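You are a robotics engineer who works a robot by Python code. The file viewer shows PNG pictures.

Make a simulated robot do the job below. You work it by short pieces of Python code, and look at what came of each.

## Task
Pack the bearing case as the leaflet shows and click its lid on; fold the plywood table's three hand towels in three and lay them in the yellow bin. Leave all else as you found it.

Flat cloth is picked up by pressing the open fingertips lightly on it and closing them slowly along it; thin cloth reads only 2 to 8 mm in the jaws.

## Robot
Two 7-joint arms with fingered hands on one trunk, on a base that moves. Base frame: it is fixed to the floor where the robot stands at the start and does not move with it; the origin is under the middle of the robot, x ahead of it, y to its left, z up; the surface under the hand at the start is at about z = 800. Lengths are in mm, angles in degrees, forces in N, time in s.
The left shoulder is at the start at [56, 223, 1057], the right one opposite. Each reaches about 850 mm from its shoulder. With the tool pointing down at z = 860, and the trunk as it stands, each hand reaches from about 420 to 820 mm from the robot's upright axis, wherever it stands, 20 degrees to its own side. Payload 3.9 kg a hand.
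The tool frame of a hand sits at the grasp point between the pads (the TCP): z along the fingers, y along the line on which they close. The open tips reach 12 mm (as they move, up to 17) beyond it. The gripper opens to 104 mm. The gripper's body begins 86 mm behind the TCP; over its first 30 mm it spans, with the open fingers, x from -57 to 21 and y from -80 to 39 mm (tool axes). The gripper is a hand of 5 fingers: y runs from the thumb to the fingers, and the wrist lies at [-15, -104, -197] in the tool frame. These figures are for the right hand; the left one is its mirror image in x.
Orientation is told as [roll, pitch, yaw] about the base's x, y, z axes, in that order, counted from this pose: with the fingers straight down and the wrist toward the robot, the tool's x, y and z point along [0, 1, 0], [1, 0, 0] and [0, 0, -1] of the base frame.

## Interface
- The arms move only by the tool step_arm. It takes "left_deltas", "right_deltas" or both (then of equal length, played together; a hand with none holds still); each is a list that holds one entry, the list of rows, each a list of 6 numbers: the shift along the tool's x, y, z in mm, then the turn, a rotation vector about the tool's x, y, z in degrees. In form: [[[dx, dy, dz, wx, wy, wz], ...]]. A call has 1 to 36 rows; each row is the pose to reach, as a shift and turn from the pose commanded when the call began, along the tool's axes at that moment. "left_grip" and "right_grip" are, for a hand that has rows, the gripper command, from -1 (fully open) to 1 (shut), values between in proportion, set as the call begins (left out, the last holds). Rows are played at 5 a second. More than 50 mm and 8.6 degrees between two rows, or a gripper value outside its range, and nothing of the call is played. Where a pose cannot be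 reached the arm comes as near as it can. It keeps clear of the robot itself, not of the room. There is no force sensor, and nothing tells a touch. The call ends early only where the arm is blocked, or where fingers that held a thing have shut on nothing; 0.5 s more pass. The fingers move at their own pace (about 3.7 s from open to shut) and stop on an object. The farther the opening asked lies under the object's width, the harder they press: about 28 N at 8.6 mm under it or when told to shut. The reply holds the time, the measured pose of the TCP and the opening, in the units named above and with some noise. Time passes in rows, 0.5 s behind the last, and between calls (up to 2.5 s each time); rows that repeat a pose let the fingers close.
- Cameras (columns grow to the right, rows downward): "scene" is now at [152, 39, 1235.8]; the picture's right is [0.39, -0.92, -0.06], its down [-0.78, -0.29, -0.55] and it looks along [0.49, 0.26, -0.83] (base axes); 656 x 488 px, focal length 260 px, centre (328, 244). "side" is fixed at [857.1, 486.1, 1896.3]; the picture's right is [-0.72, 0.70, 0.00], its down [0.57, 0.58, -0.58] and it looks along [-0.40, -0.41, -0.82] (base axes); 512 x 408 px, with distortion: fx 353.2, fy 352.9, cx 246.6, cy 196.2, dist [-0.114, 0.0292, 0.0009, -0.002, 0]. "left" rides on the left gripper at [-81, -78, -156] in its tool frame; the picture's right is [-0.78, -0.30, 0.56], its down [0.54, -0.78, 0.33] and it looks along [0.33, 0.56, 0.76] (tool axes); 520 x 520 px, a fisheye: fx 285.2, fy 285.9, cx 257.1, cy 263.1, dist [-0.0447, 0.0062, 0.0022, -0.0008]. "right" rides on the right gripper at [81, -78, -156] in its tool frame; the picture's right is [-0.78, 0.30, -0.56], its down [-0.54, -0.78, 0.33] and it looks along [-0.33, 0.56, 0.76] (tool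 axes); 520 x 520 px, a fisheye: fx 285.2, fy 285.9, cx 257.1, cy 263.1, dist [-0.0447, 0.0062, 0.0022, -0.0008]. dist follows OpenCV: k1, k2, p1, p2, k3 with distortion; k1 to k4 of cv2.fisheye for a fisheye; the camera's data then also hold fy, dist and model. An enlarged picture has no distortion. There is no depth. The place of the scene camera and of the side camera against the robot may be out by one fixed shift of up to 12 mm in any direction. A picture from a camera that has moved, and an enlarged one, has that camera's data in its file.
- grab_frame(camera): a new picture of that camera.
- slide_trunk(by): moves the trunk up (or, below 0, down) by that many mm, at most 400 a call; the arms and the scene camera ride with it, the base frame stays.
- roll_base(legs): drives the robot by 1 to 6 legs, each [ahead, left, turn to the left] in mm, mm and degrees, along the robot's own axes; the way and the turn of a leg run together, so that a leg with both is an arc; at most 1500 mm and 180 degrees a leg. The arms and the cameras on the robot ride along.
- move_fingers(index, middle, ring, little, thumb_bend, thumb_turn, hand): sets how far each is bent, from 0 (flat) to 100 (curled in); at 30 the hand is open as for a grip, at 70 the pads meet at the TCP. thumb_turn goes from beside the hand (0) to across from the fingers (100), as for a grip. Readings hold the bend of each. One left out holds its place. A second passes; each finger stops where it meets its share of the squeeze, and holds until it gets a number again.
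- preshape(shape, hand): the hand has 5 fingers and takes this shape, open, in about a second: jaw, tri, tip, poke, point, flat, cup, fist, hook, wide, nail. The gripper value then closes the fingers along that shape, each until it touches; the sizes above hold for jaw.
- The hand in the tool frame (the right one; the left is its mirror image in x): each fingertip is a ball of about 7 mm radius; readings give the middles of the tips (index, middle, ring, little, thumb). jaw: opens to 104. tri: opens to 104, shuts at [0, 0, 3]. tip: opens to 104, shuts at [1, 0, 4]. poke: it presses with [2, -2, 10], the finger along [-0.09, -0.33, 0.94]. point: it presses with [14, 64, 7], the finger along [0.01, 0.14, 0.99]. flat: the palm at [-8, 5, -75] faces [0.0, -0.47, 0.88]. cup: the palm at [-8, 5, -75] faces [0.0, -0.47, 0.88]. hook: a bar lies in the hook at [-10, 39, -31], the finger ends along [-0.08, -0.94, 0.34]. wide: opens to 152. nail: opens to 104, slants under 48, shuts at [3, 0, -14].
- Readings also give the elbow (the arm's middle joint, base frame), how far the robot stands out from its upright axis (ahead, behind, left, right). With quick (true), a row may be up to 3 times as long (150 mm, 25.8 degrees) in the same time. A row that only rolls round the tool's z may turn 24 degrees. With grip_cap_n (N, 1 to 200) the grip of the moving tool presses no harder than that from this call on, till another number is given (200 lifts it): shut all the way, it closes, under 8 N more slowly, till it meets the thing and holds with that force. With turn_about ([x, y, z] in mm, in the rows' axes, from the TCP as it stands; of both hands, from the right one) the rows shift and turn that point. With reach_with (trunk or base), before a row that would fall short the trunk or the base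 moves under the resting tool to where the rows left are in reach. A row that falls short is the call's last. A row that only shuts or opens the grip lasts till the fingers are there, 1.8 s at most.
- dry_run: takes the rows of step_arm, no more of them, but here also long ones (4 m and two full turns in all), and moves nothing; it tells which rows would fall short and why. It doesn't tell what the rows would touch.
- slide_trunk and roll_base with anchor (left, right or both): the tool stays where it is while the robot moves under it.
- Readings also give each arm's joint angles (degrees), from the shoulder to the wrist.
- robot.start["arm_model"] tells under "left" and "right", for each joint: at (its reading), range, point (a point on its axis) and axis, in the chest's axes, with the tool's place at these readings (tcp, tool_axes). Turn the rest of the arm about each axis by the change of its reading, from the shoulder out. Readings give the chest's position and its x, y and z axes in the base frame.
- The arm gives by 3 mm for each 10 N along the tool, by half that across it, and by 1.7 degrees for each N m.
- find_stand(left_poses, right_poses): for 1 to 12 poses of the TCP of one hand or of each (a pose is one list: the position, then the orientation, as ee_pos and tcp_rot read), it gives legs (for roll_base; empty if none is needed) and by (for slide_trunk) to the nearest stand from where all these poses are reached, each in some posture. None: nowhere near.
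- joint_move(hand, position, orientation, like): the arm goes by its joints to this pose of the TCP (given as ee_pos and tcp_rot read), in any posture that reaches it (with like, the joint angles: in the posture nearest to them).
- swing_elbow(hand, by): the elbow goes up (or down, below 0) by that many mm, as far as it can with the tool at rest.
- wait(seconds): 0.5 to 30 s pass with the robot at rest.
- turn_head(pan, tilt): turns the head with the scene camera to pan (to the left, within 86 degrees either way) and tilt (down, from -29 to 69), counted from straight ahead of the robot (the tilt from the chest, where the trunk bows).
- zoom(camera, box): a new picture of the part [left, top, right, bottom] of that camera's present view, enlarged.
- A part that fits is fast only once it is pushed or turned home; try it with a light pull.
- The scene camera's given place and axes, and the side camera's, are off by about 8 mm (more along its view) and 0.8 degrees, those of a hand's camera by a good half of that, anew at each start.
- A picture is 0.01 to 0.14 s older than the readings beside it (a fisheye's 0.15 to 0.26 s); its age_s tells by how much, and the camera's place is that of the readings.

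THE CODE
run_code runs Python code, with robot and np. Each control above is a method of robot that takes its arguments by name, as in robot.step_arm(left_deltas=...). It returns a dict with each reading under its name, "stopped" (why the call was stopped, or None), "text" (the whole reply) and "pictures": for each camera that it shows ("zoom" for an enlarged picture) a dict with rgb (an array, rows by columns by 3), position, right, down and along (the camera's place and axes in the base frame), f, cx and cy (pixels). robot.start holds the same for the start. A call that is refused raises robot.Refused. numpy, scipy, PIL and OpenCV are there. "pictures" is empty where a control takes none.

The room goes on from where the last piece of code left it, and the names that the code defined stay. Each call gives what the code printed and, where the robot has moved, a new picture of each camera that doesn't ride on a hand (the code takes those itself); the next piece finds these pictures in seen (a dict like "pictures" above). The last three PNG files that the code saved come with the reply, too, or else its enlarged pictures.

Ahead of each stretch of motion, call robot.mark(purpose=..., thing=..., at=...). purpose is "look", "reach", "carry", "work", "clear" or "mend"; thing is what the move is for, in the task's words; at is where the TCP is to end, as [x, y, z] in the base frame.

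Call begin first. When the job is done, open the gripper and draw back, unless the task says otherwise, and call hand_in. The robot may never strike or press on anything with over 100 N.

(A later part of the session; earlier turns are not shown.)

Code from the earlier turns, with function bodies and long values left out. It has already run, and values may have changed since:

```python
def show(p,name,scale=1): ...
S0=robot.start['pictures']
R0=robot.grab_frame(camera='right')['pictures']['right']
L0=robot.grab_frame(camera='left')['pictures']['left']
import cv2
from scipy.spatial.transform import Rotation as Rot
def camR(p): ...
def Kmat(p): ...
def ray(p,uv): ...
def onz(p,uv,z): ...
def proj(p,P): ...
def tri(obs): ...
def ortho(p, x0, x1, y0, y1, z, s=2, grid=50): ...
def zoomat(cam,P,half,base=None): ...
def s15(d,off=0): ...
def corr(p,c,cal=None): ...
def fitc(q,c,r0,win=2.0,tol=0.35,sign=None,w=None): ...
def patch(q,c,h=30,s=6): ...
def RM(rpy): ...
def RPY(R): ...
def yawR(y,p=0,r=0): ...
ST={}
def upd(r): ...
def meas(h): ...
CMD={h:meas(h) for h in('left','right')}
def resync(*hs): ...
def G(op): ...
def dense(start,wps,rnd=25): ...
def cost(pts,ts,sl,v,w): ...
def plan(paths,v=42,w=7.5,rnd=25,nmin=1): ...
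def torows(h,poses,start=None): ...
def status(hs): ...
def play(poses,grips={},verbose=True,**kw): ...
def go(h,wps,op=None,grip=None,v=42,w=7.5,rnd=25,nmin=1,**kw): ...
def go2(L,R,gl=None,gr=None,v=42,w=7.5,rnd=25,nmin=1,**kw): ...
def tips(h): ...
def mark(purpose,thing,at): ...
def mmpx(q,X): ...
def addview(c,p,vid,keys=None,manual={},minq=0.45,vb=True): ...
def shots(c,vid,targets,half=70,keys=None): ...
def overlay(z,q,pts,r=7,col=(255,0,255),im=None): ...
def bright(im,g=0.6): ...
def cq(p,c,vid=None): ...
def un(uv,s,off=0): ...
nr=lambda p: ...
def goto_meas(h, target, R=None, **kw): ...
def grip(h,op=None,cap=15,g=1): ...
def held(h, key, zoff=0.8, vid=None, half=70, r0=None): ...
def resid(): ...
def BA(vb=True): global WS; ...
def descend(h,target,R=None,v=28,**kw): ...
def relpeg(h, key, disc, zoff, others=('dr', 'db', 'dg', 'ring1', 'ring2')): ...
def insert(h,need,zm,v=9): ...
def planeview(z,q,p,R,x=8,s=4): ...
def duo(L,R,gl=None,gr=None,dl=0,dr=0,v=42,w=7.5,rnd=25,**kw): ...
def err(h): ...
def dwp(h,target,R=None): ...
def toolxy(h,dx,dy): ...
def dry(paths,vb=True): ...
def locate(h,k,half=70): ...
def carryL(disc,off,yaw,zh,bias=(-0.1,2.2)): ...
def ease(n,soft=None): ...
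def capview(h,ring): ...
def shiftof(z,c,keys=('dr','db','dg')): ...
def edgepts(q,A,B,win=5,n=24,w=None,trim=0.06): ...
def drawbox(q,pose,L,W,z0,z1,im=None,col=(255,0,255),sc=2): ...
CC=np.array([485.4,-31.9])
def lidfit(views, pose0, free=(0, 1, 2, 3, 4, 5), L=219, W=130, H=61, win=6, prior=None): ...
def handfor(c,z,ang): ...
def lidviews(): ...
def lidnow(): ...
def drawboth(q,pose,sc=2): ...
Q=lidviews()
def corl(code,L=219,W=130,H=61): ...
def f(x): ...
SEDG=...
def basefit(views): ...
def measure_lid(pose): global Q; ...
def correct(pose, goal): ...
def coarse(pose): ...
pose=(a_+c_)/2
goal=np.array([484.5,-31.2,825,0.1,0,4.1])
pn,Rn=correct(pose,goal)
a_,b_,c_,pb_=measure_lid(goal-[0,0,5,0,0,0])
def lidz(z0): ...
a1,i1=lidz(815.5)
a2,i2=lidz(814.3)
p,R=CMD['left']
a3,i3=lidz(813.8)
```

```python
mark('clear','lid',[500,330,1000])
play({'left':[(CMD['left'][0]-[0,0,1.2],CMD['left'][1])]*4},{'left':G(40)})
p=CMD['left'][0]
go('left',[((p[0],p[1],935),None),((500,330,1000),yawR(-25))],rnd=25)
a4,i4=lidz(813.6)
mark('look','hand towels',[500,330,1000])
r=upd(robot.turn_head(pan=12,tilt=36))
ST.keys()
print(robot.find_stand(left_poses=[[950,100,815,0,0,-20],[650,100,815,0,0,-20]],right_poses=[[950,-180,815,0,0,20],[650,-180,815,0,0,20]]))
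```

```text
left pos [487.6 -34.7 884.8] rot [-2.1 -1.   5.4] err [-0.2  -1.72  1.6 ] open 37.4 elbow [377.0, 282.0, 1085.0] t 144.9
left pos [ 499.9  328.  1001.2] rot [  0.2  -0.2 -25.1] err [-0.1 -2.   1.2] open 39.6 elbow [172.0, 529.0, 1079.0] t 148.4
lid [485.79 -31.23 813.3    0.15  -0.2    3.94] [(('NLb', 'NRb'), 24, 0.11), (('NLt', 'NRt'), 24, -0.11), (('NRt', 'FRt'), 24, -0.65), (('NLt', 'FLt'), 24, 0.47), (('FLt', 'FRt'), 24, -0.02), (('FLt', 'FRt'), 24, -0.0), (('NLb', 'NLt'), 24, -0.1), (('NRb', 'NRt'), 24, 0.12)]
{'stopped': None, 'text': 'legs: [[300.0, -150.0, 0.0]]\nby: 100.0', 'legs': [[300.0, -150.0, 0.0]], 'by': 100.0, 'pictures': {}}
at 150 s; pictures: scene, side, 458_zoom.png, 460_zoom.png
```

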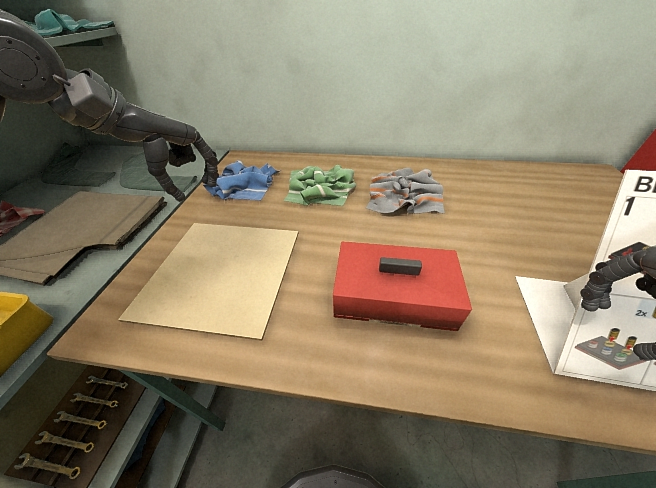

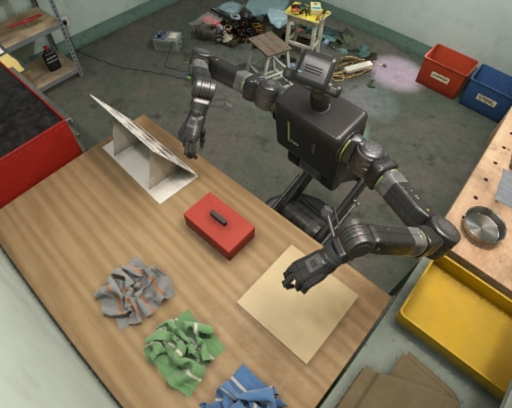

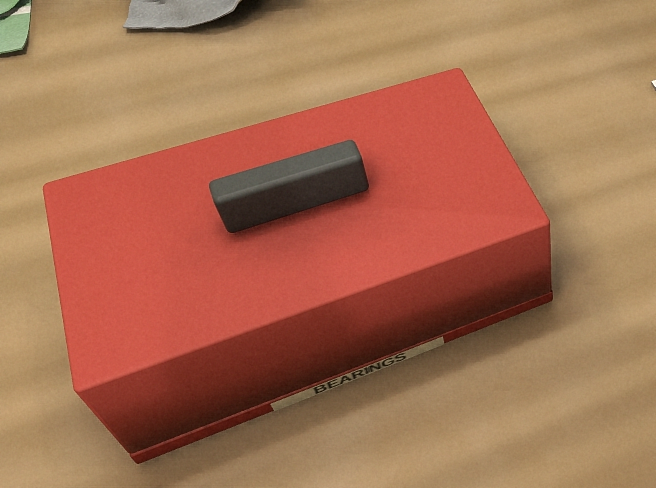

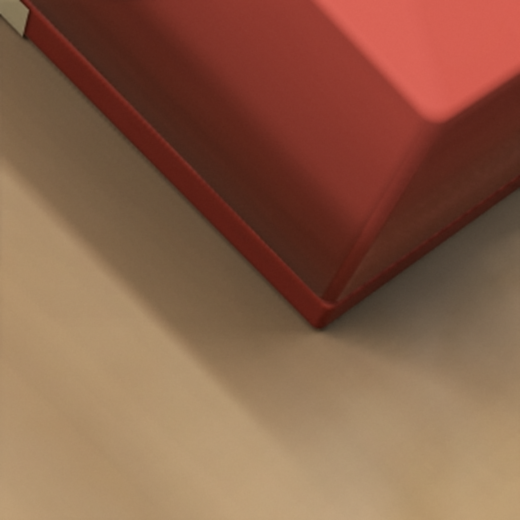

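```python
ZT=805.0
base=robot.grab_frame(camera='scene')['pictures']['scene']
tz=[zoomat('scene',P,55,base) for P in[(840,-55,820),(840,205,820),(840,450,820)]]
for n,z in zip('abc',tz): show(bright(z['rgb'],0.85),n,1.7)
```

```text
at 150 s; pictures: a.png, b.png, c.png
```

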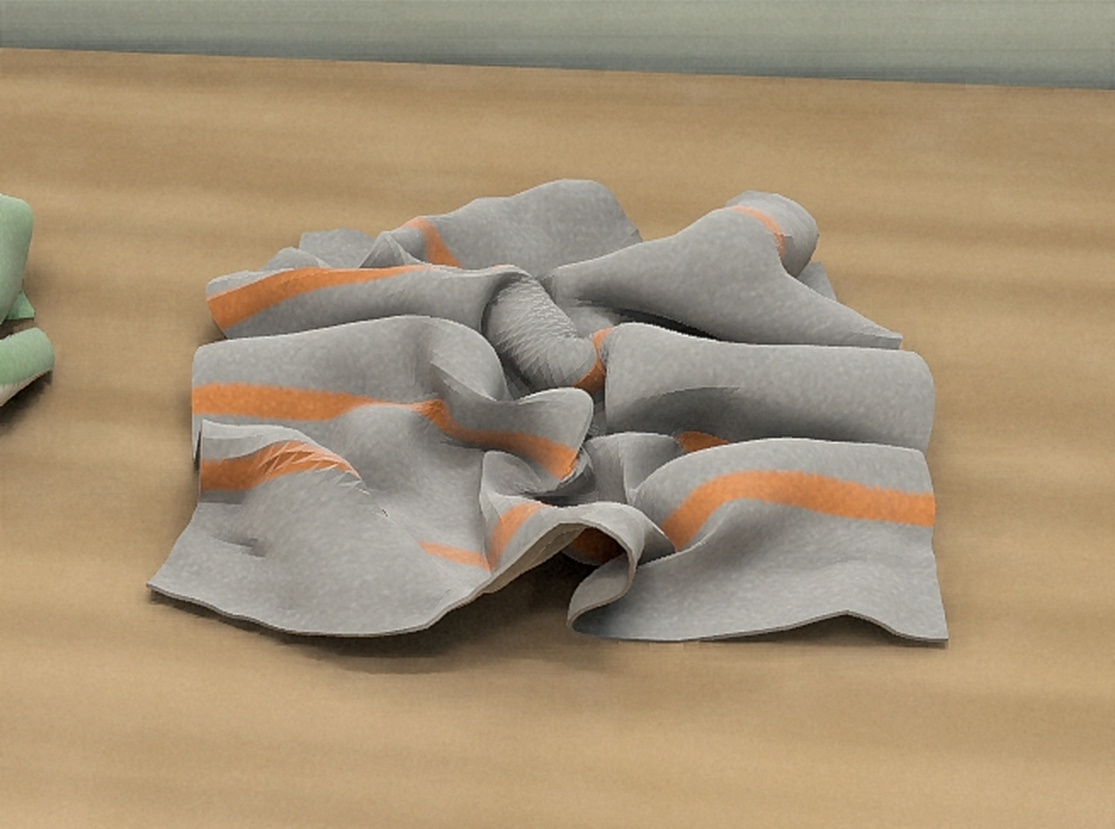

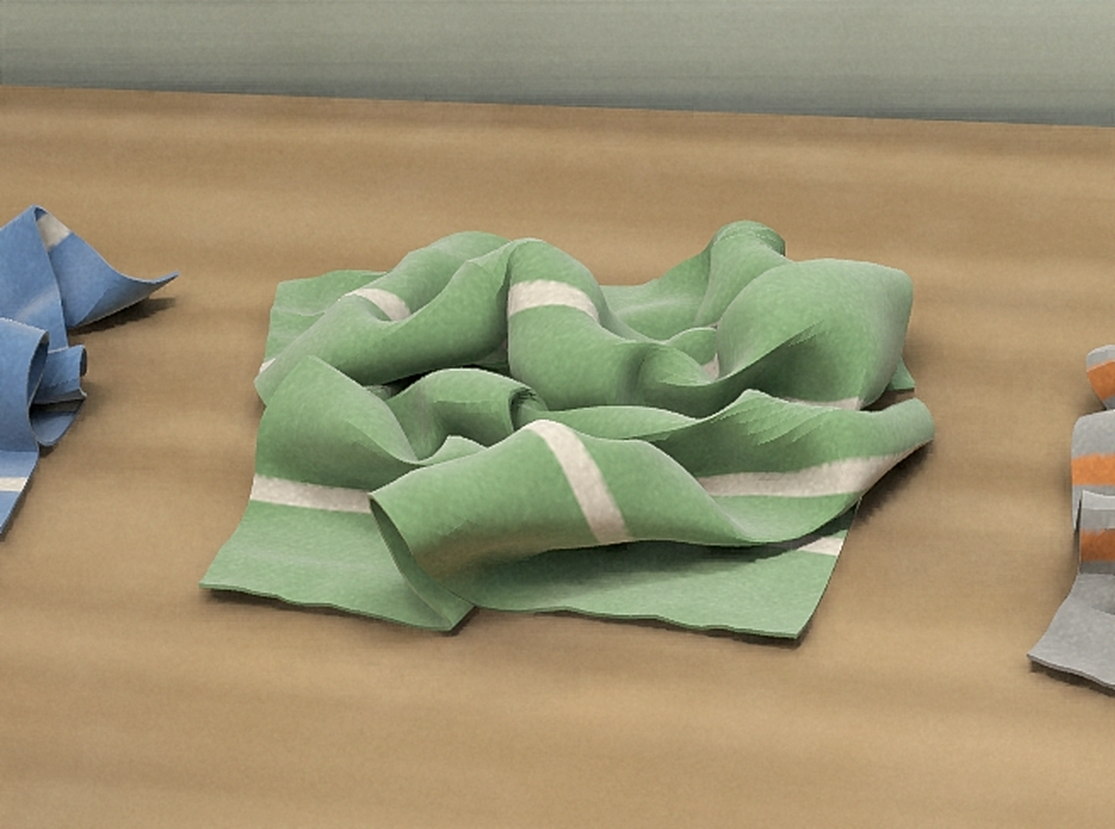

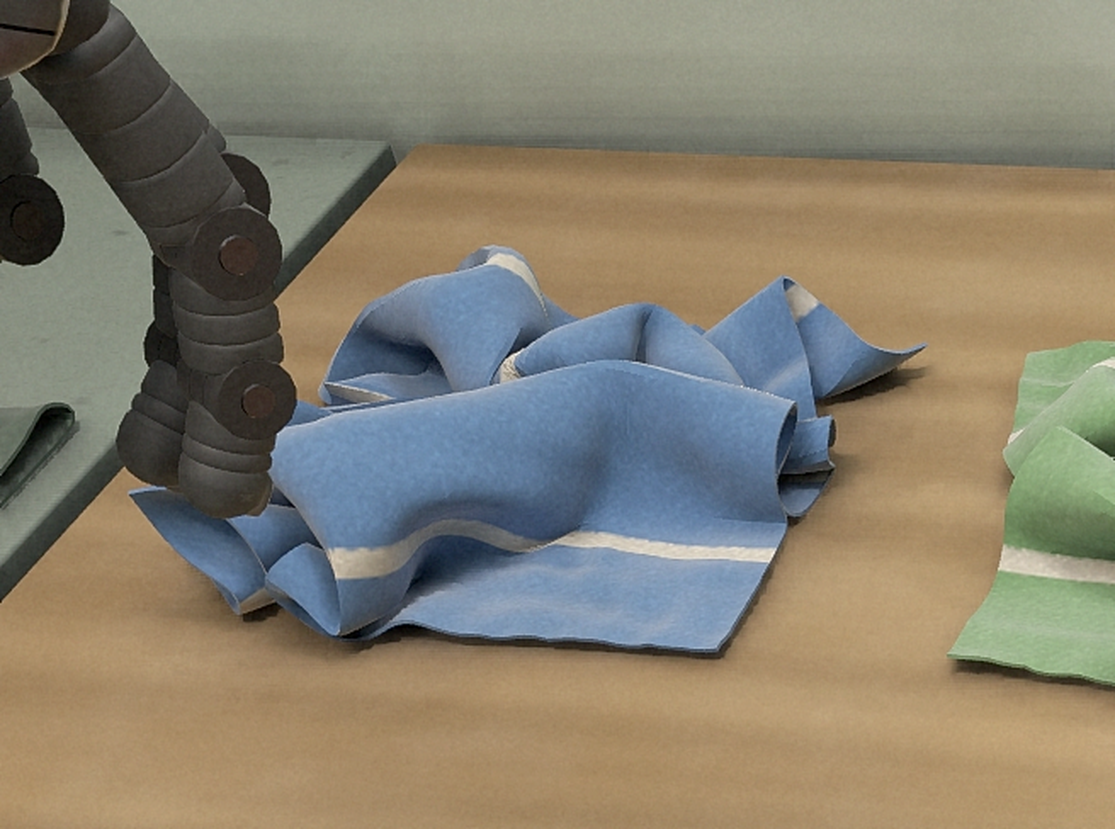

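```python
z=robot.zoom(camera='side',box=[370,220,512,408])['pictures']['zoom']; zbin=z; show(bright(z['rgb'],0.85),'a',1.8)
z=robot.zoom(camera='side',box=[230,130,400,290])['pictures']['zoom']; show(bright(z['rgb'],0.55),'b',1.8)
show(ortho(cq(base,'scene'),200,1150,-450,800,ZT,1.1,100),'c')
```

```text
at 150 s; pictures: a.png, b.png, c.png
```

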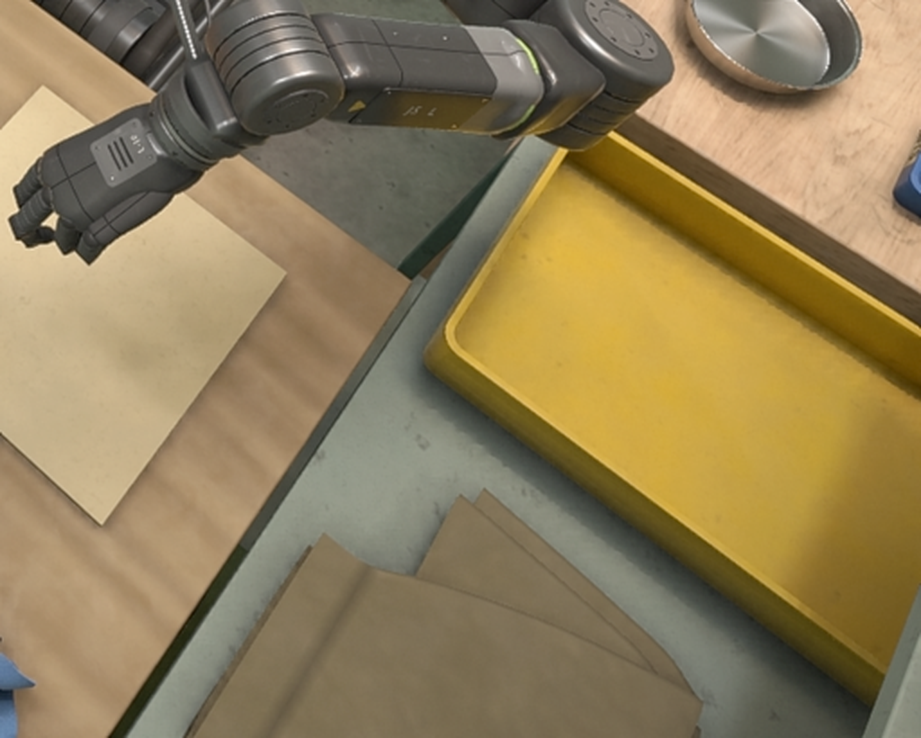

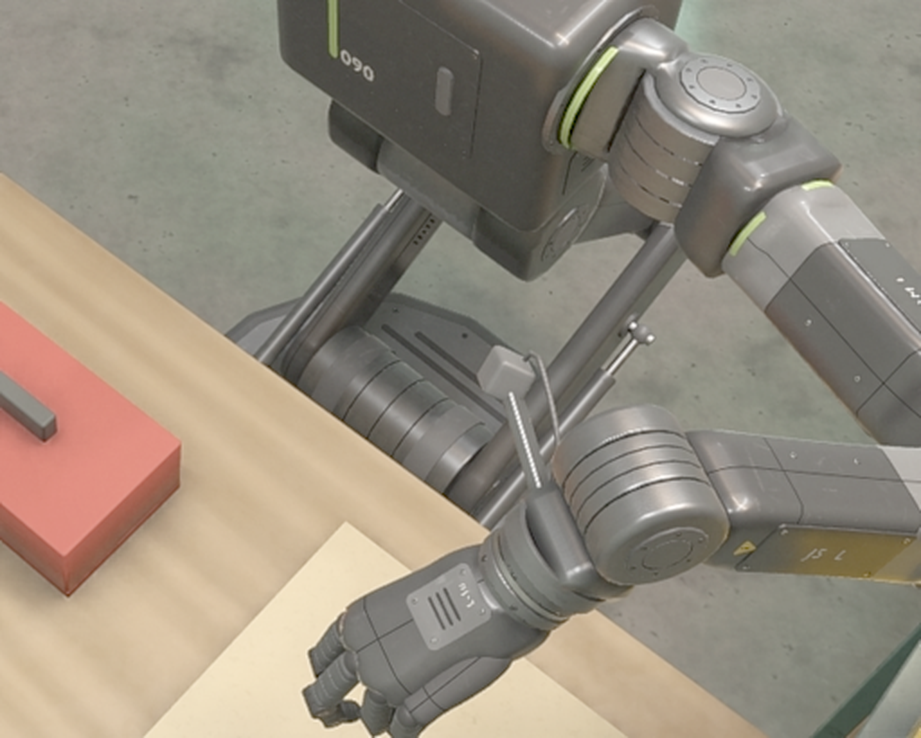

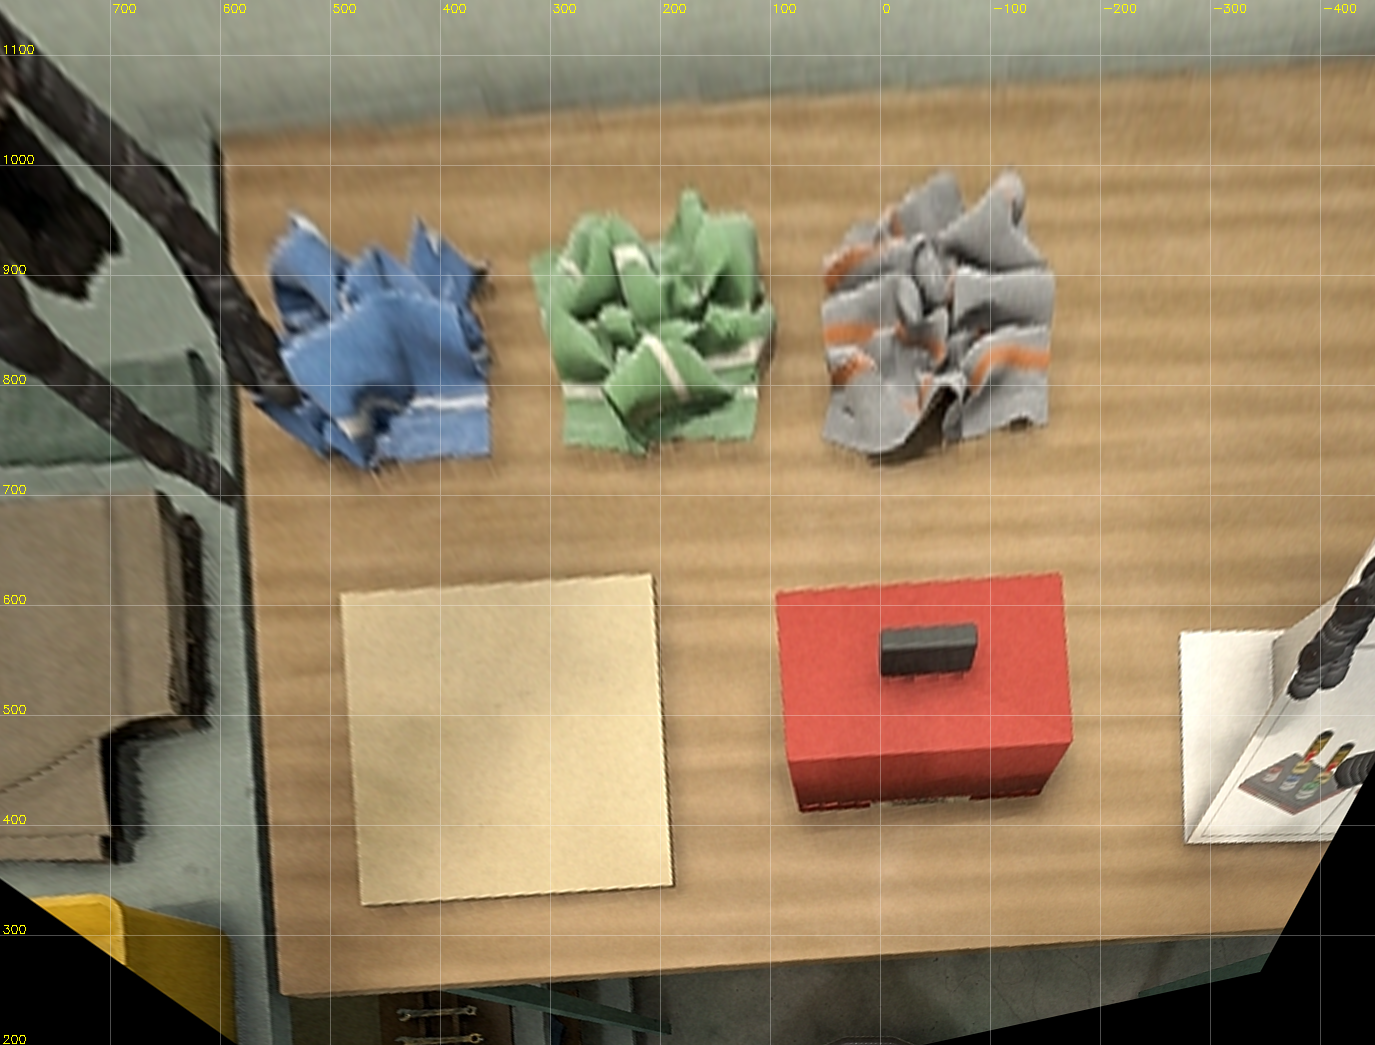

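```python
AM=robot.start['arm_model']
def fk(h,q,chest=None):
    m=AM[h]; c0,A=chest or (np.array(ST['chest position']),np.array(ST['chest axes']).T)
    R=np.eye(3); t=np.zeros(3); pts=[];axs=[]
    for i in range(7):
        p=np.array(m['point'][i]); a=np.array(m['axis'][i]); a/=np.linalg.norm(a)
        pts.append(R@p+t); axs.append(R@a)
        Ri=Rot.from_rotvec(a*np.radians(q[i]-m['at'][i])).as_matrix(); t=R@(p-Ri@p)+t; R=R@Ri
    P=R@np.array(m['tcp'])+t; Rt=R@np.array(m['tool_axes']).T
    return c0+A@P,A@Rt,c0+np.array(pts)@A.T,np.array(axs)@A.T
for h in AM: 
    P,R,pts,ax=fk(h,ST[h+'_joint angles']); print(h,P,ST[h+'_ee_pos'],pts[3],ST[h+'_elbow'],ST[h+'_joint angles']); print(pts)
def ikstep(h,q,p,R,chest=None,it=30):
    q=np.array(q,float); lo,hi=np.array(AM[h]['range']).T
    for _ in range(it):
        P,Rt,pts,ax=fk(h,q,chest); e=np.r_[(p-P)/1000,0.3*Rot.from_matrix(R@Rt.T).as_rotvec()]
        if np.linalg.norm(e)<2e-4: break
        J=np.r_[np.cross(ax,(P-pts)/1000).T,0.3*ax.T]; e*=min(1,0.02/np.linalg.norm(e)); w=np.ones(7)
        for k in range(3):
            Jw=J*w; dq=w*(Jw.T@np.linalg.solve(Jw@Jw.T+1e-5*np.eye(6),e)); qn=q+np.degrees(dq); bad=(qn<lo+1)|(qn>hi-1)
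            if not (bad&(w>0)).any(): break
            w[bad]=0
        q=np.clip(q+np.degrees(dq),lo+1,hi-1)
    P,Rt,pts,ax=fk(h,q,chest)
    return q,np.linalg.norm(p-P),np.degrees(Rot.from_matrix(R@Rt.T).magnitude()),pts
def sim(h,q,wps,chest=None,vb=True):
    P,R,_,_=fk(h,q,chest); out=[]
    for w_ in wps:
        pts,ts,sl=dense((P,Rot.from_matrix(R).as_matrix()),[w_],0)
        for p,t in zip(pts[1:],ts[1:]): q,ep,er,jp=ikstep(h,q,p,sl(t).as_matrix(),chest,8)
        P,R=pts[-1],sl(ts[-1]).as_matrix(); q,ep,er,jp=ikstep(h,q,P,R,chest); out.append((q,ep,er,jp))
        if vb: print(h,np.array(w_[0]),'err %.1f %.1f'%(ep,er),'elbow',jp[3].round(),'wrist',jp[5].round(),'q',q.round())
    return out
print('check against the run so far')
o=sim('left',robot.start['left_joint angles'],[((439,446,881),yawR(-22)),((439,446,821),None),((439,446,925),None),((456,31,885),yawR(-30)),((456,31,862),None)])
o=sim('right',robot.start['right_joint angles'],[((412,195,915),yawR(35)),((413,211,823),None),((455,31,880),None),((490,-120,930),yawR(30)),((380,-260,960),yawR(20))])
qb=cq(zbin,'side')
for nm,uv in [('rim FR',(447,330)),('rim NR',(590,122)),('rim far',(885,680)),('rim near',(921,325)),('foot FR',(425,362)),('floor NR',(566,162)),('bench corner',(527,137)),('table corner',(412,279))]:
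    print(nm,[onz(qb,un(uv,1.8),z).round() for z in(790,805,870)])
```

```text
left [ 499.57  326.6  1002.42] [499.8, 328.5, 1001.3] [ 172.01  527.55 1079.74] [171.0, 529.0, 1079.0] [107.6, 72.3, -73.6, 105.1, 93.1, -76.1, 9.4]
[[  56.22  151.8  1056.24]
 [  56.21  221.3  1056.44]
 [  85.81  314.9  1060.95]
 [ 172.01  527.55 1079.74]
 [ 255.38  493.11 1120.12]
 [ 410.59  384.04 1199.53]
 [ 440.71  370.03 1155.66]]
right [ 380.34 -262.66  961.57] [380.1, -261.1, 960.8] [ 114.43 -547.34 1072.05] [114.0, -546.0, 1073.0] [111.4, 82.8, -77.5, 137.4, -92.7, 75.2, -142.7]
[[  56.24 -155.3  1055.76]
 [  56.23 -224.8  1055.68]
 [  68.33 -322.3  1058.02]
 [ 114.43 -547.34 1072.05]
 [ 179.69 -480.36 1104.04]
 [ 286.48 -313.26 1158.26]
 [ 317.82 -301.74 1114.52]]
check against the run so far
left [439 446 881] err 0.0 0.0 elbow [  49.  549. 1076.] wrist [ 348.  499. 1078.] q [ 65.  96. -55. 108. 100. -54. -11.]
left [439 446 821] err 0.0 0.0 elbow [  54.  549. 1072.] wrist [ 348.  499. 1018.] q [ 60.  95. -61. 108.  98. -43. -12.]
left [439 446 925] err 0.1 0.0 elbow [  53.  549. 1074.] wrist [ 348.  499. 1122.] q [ 69.  95. -50. 107. 101. -62. -10.]
left [456  31 885] err 0.0 0.0 elbow [333. 375. 971.] wrist [ 373.   96. 1082.] q [ 80.  31. -64. 122.  54. -89.  50.]
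left [456  31 862] err 0.0 0.0 elbow [327. 378. 959.] wrist [ 373.   96. 1059.] q [ 78.  32. -65. 122.  51. -87.  50.]
right [412 195 915] err 0.1 0.0 elbow [ 372. -178. 1130.] wrist [ 335.  123. 1112.] q [ 113.   -5.  -92.   97. -112.   72. -107.]
right [413 211 823] err 0.0 0.0 elbow [ 376. -156. 1079.] wrist [ 336.  139. 1020.] q [ 104.   -9. -101.   94. -123.   67. -102.]
right [455  31 880] err 0.1 0.0 elbow [ 357. -341. 1117.] wrist [ 378.  -41. 1077.] q [ 111.   24.  -99.  115. -115.   63. -115.]
right [ 490 -120  930] err 0.1 0.0 elbow [ 276. -459. 1123.] wrist [ 407. -185. 1127.] q [ 117.   49.  -98.  118. -102.   62. -135.]
right [ 380 -260  960] err 0.0 0.0 elbow [ 113. -547. 1083.] wrist [ 287. -310. 1157.] q [ 127.   82.  -94.  138.  -92.   73. -142.]
rim FR [array([258., 594., 790.]), array([266., 593., 805.]), array([301., 586., 870.])]
rim NR [array([-23., 582., 790.]), array([-11., 581., 805.]), array([ 40., 576., 870.])]
rim far [array([251., 971., 790.]), array([259., 964., 805.]), array([294., 936., 870.])]
rim near [array([-51., 886., 790.]), array([-39., 880., 805.]), array([ 14., 857., 870.])]
foot FR [array([297., 596., 790.]), array([304., 594., 805.]), array([337., 588., 870.])]
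floor NR [array([ 34., 587., 790.]), array([ 45., 586., 805.]), array([ 93., 580., 870.])]
bench corner [array([ 37., 548., 790.]), array([ 48., 547., 805.]), array([ 96., 543., 870.])]
table corner [array([241., 547., 790.]), array([249., 546., 805.]), array([285., 543., 870.])]
at 150 s; pictures: none, as the robot has not moved
```

```python
zt=robot.zoom(camera='side',box=[255,70,385,240])['pictures']['zoom']; qt=cq(zt,'side')
im=cv2.resize(bright(zt['rgb'],0.5),None,fx=2.4,fy=2.4,interpolation=cv2.INTER_CUBIC)
def poly(im,q,P,col,sc): cv2.polylines(im,[(((proj(q,P)+0.5)*sc-0.5)*16).astype(np.int32)],False,col,1,cv2.LINE_AA,4)
for x,z,col in[(100,805,(255,0,255)),(100,900,(0,255,255)),(130,1100,(255,255,0)),(200,450,(0,255,0))]:
    poly(im,qt,[(x-100,-130,z),(x,-130,z),(x,130,z),(x-100,130,z)],col,2.4)
show(im,'a')
zb=zoomat('scene',(280,620,850),60); show(zb,'b')
zl=robot.grab_frame(camera='left')['pictures']['left']; zr=robot.grab_frame(camera='right')['pictures']['right']
show(np.hstack([bright(zl['rgb']),bright(zr['rgb'])]),'c',1.5)
```

```text
at 150 s; pictures: a.png, b.png, c.png
```

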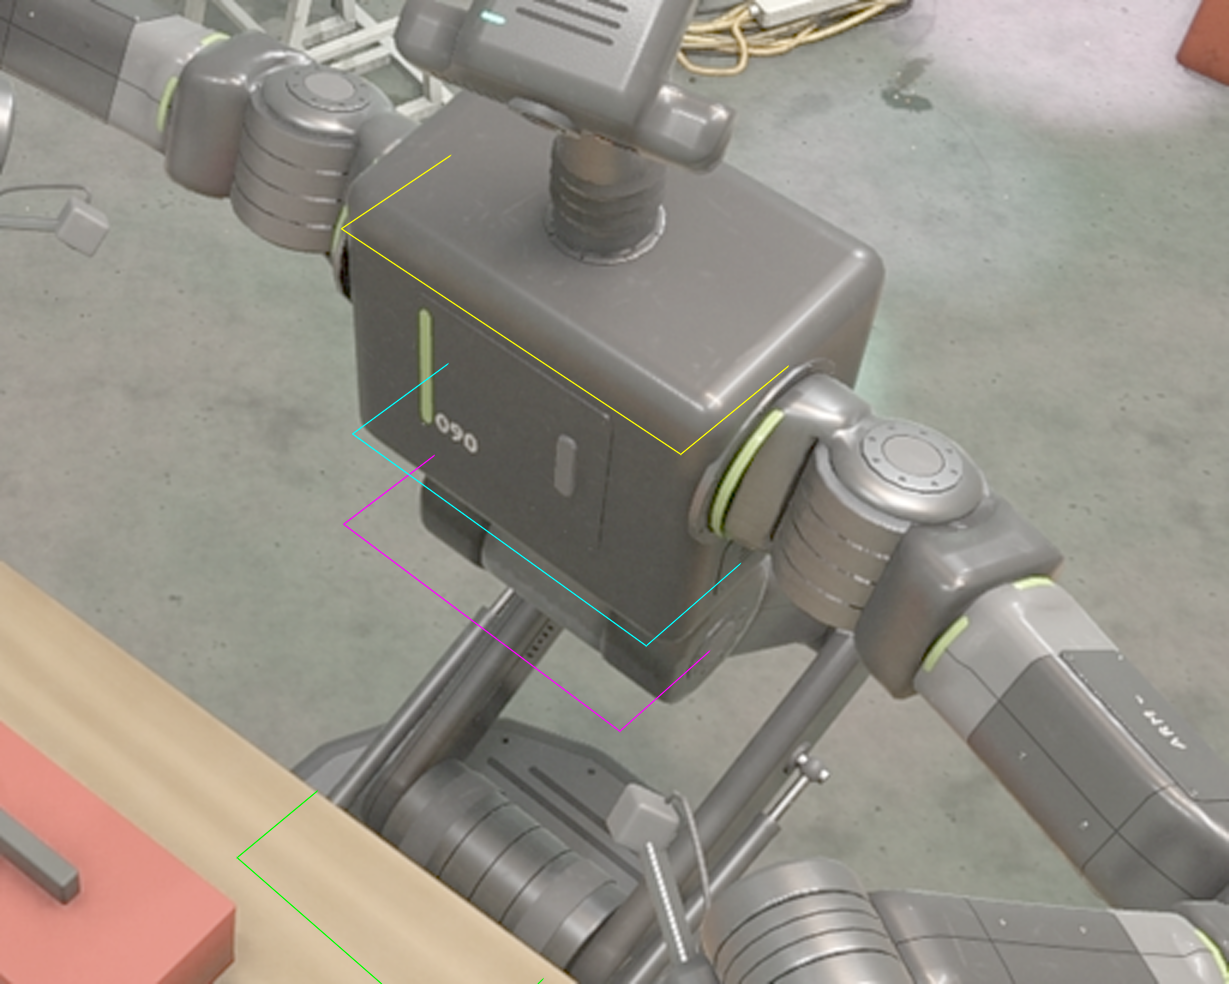

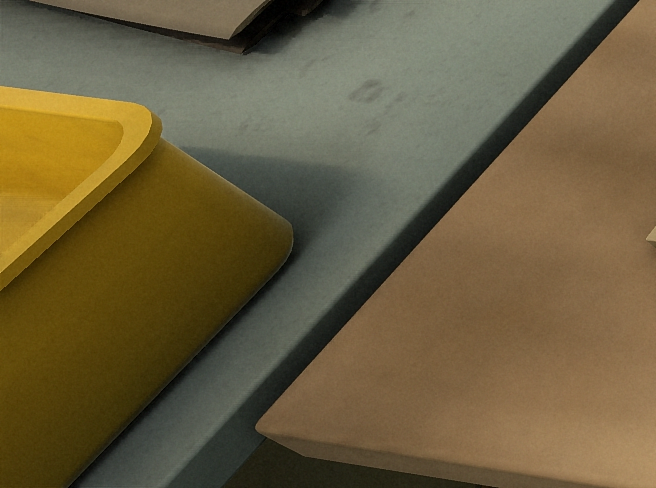

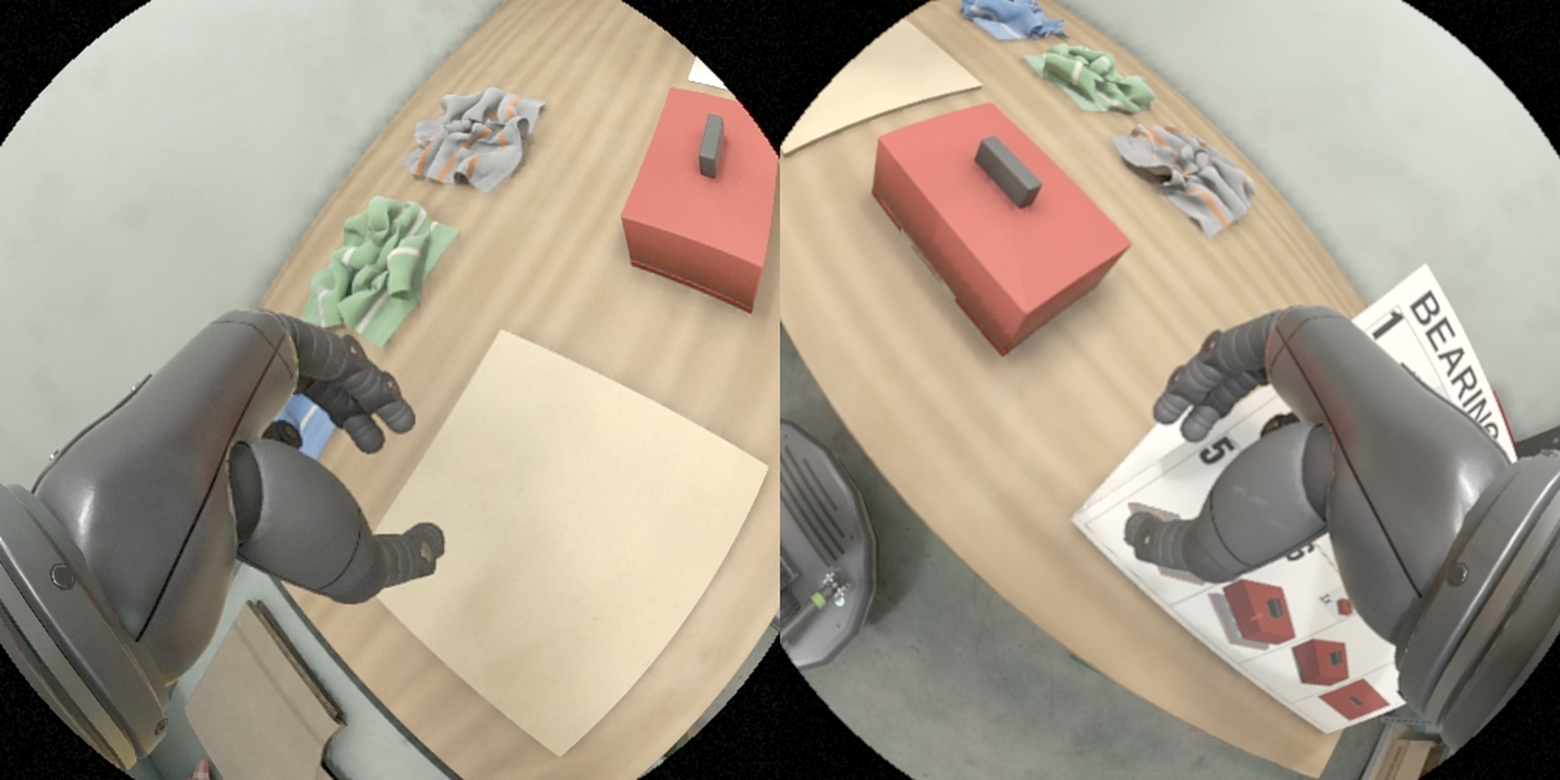

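```python
q0=cq(S0['scene'],'scene'); ql=cq(L0,'left'); qr_=cq(R0,'right'); qb2=cq(zb,'scene'); qn=cq(base,'scene')
print('button',tri([(q0,(291,420)),(ql,un((720,580),1.5)),(qr_,un((835,637),1.5,780))]))
print('leg foot',tri([(q0,(261,333)),(qn,(222,428))]),onz(qn,(222,428),0))
print('rim FR',tri([(qb2,(150,112)),(qb,un((447,332),1.8))]),'foot',tri([(qb2,(293,240)),(qb,un((425,362),1.8))]))
show(np.hstack([ortho(q0,-200,800,-500,800,200,0.6,100),ortho(ql,-200,800,-500,800,200,0.6,100)]),'a')
show(np.hstack([ortho(ql,-200,600,400,1300,875,0.8,100),ortho(cq(S0['side'],'side'),-200,600,400,1300,875,0.8,100)]),'b')
show(ortho(cq(S0['side'],'side'),-900,400,-700,1000,0,0.7,100),'c')
```

```text
button (array([ 75.79, 191.68, 261.76]), [1.2, 0.2, 1.3])
leg foot (array([254.51, 373.8 , 360.67]), [2.7, 2.7]) [287.47 516.38   0.  ]
rim FR (array([307.35, 586.37, 877.72]), [0.5, 0.5]) foot (array([303.01, 594.73, 803.66]), [0.8, 0.8])
at 150 s; pictures: a.png, b.png, c.png
```

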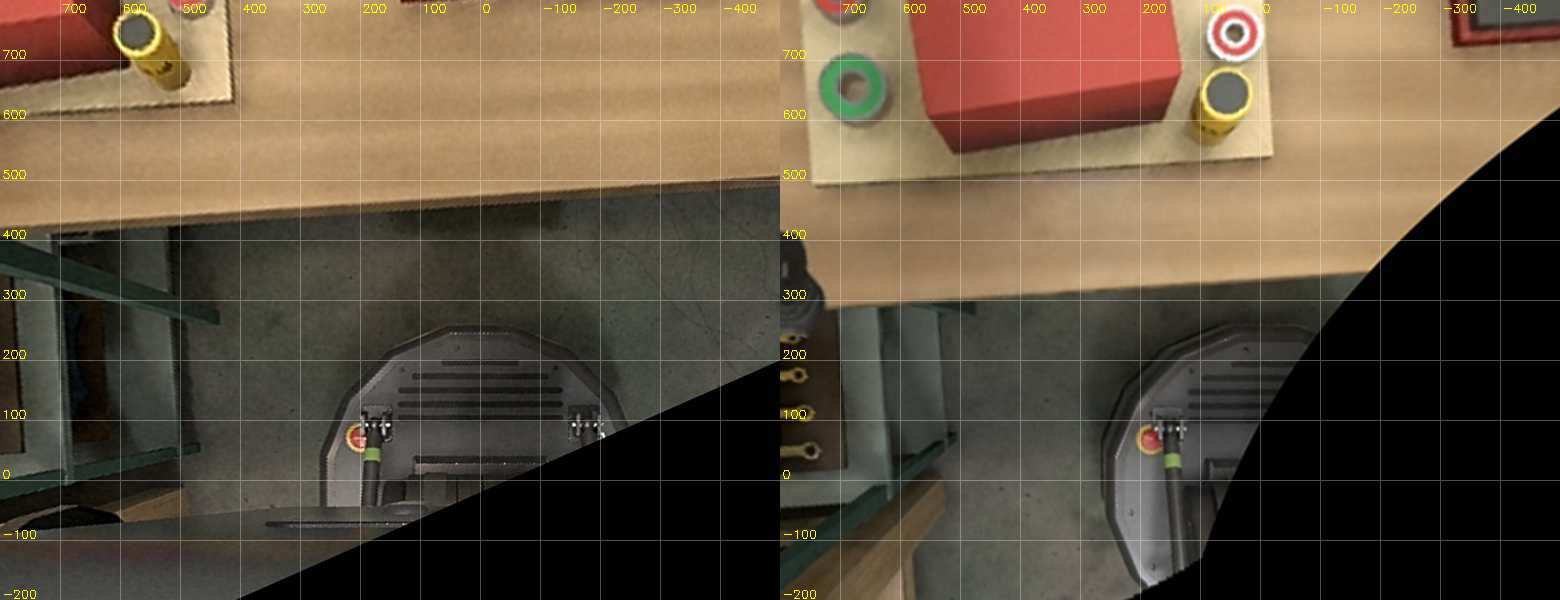

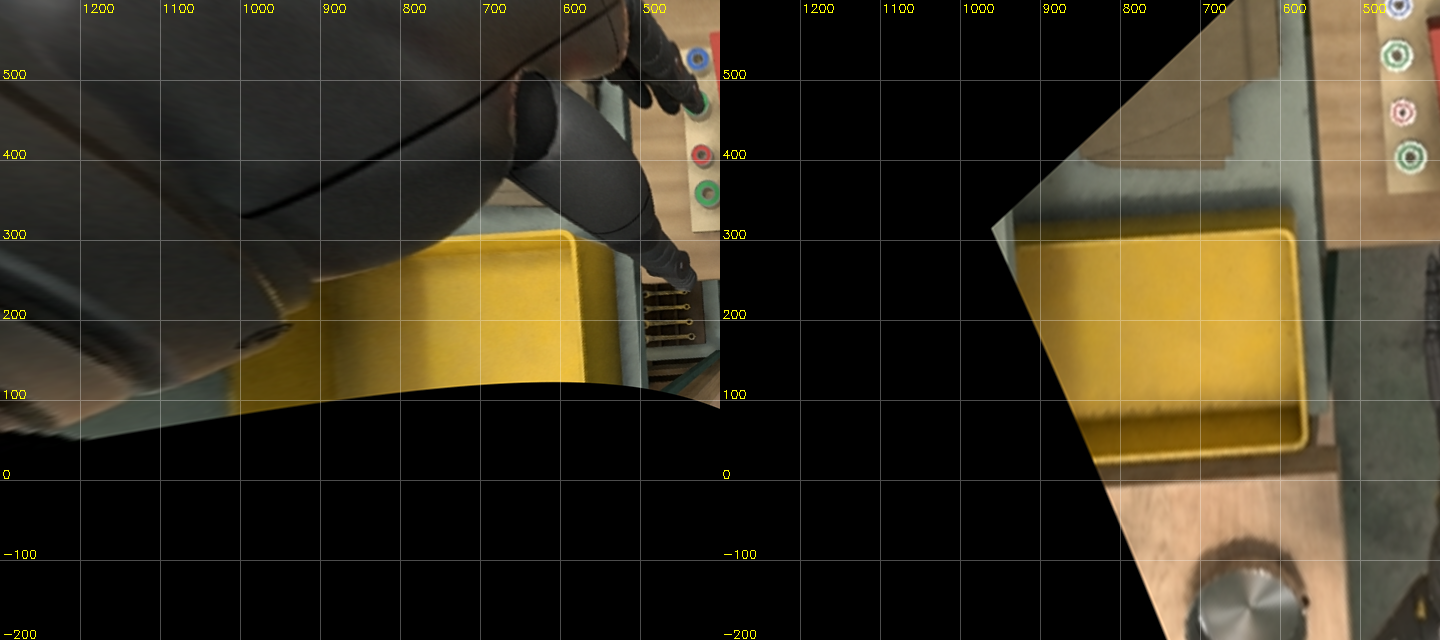

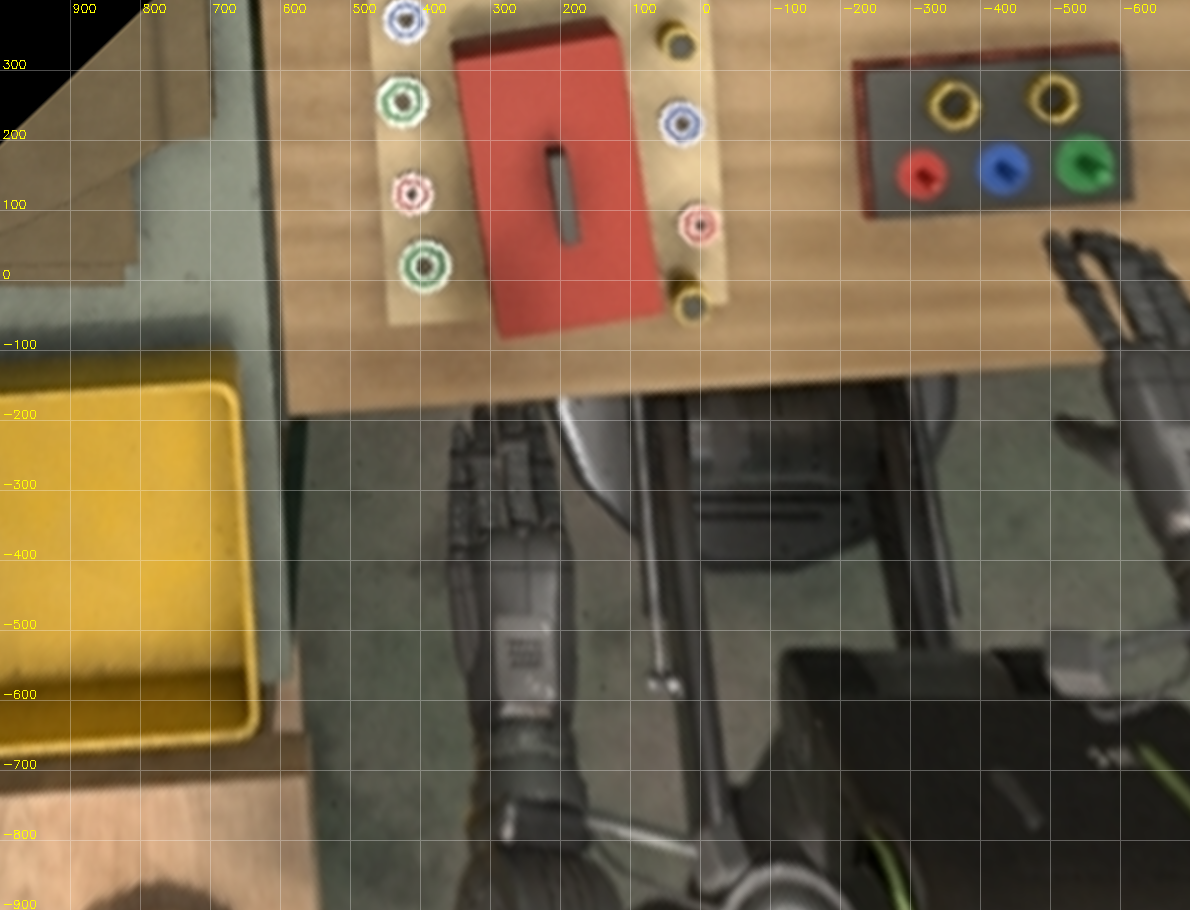

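```python
zs1=robot.zoom(camera='scene',box=[0,0,160,120])['pictures']['zoom']; zs2=robot.zoom(camera='side',box=[442,338,512,408])['pictures']['zoom']
show(bright(zs1['rgb'],0.6),'a',1.5); show(bright(zs2['rgb'],0.7),'b',1.3); show(bright(L0['rgb'],0.6),'c',2)
```

```text
at 150 s; pictures: a.png, b.png, c.png
```

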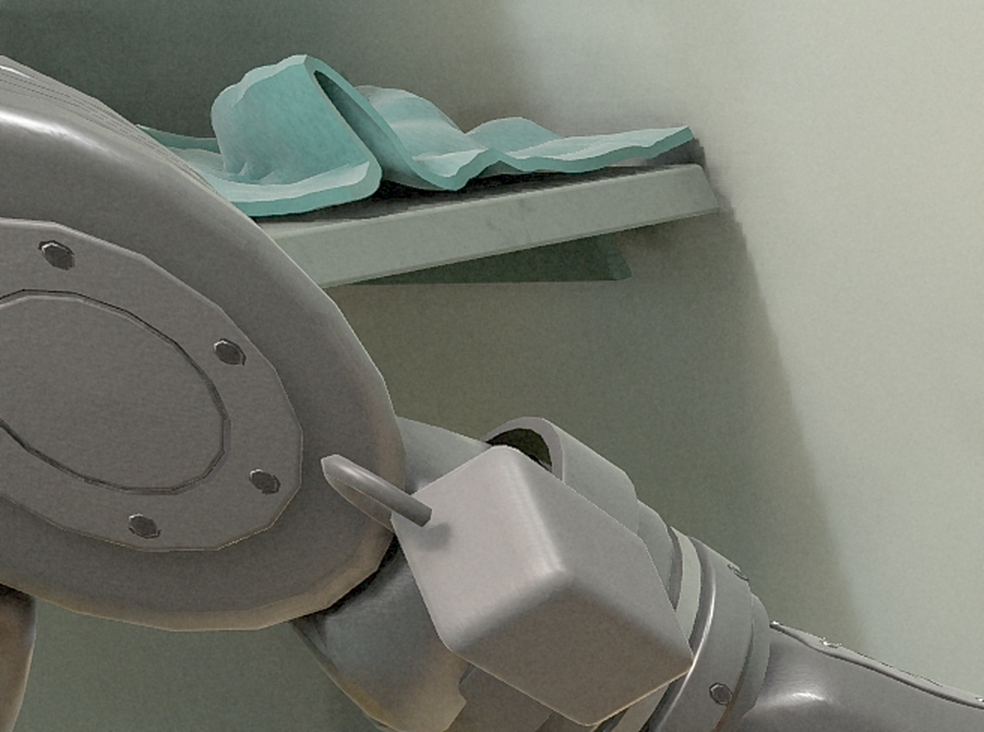

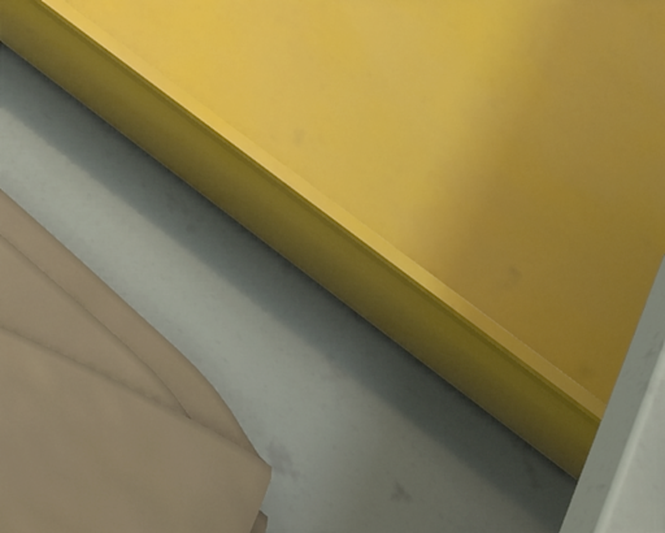

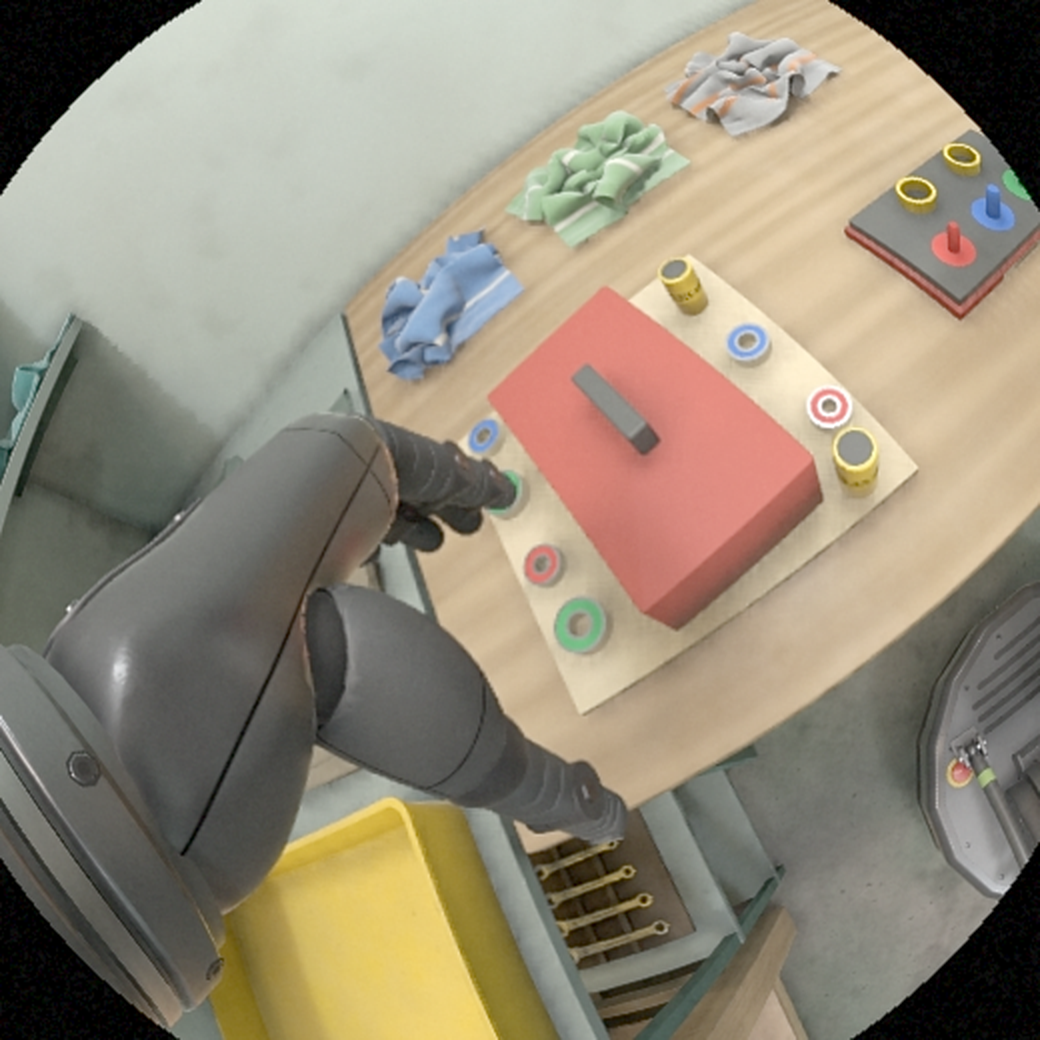

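```python
q1=cq(zs1,'scene'); q2=cq(zs2,'side')
print(tri([(q1,un((719,208),1.5)),(ql,un((84,321),2))]),tri([(q1,un((702,165),1.5)),(ql,un((74,314),2))]))
for z in(1100,1130,1160,1190): print(z,onz(q2,un([(560,533),(665,255)],1.3),z).round().tolist(),onz(q1,un([(719,208),(325,286)],1.5),z).round().tolist())
```

```text
(array([1008.09,  843.3 , 1155.37]), [0.2, 0.2]) (array([ 997.91,  832.78, 1174.58]), [2.2, 2.2])
1100 [[455.0, 839.0, 1100.0], [355.0, 833.0, 1100.0]] [[1563.0, 1393.0, 1100.0], [1197.0, 1364.0, 1100.0]]
1130 [[470.0, 826.0, 1130.0], [374.0, 820.0, 1130.0]] [[1264.0, 1096.0, 1130.0], [976.0, 1074.0, 1130.0]]
1160 [[485.0, 813.0, 1160.0], [393.0, 807.0, 1160.0]] [[964.0, 800.0, 1160.0], [756.0, 783.0, 1160.0]]
1190 [[500.0, 800.0, 1190.0], [411.0, 794.0, 1190.0]] [[664.0, 503.0, 1190.0], [535.0, 493.0, 1190.0]]
at 150 s; pictures: none, as the robot has not moved
```

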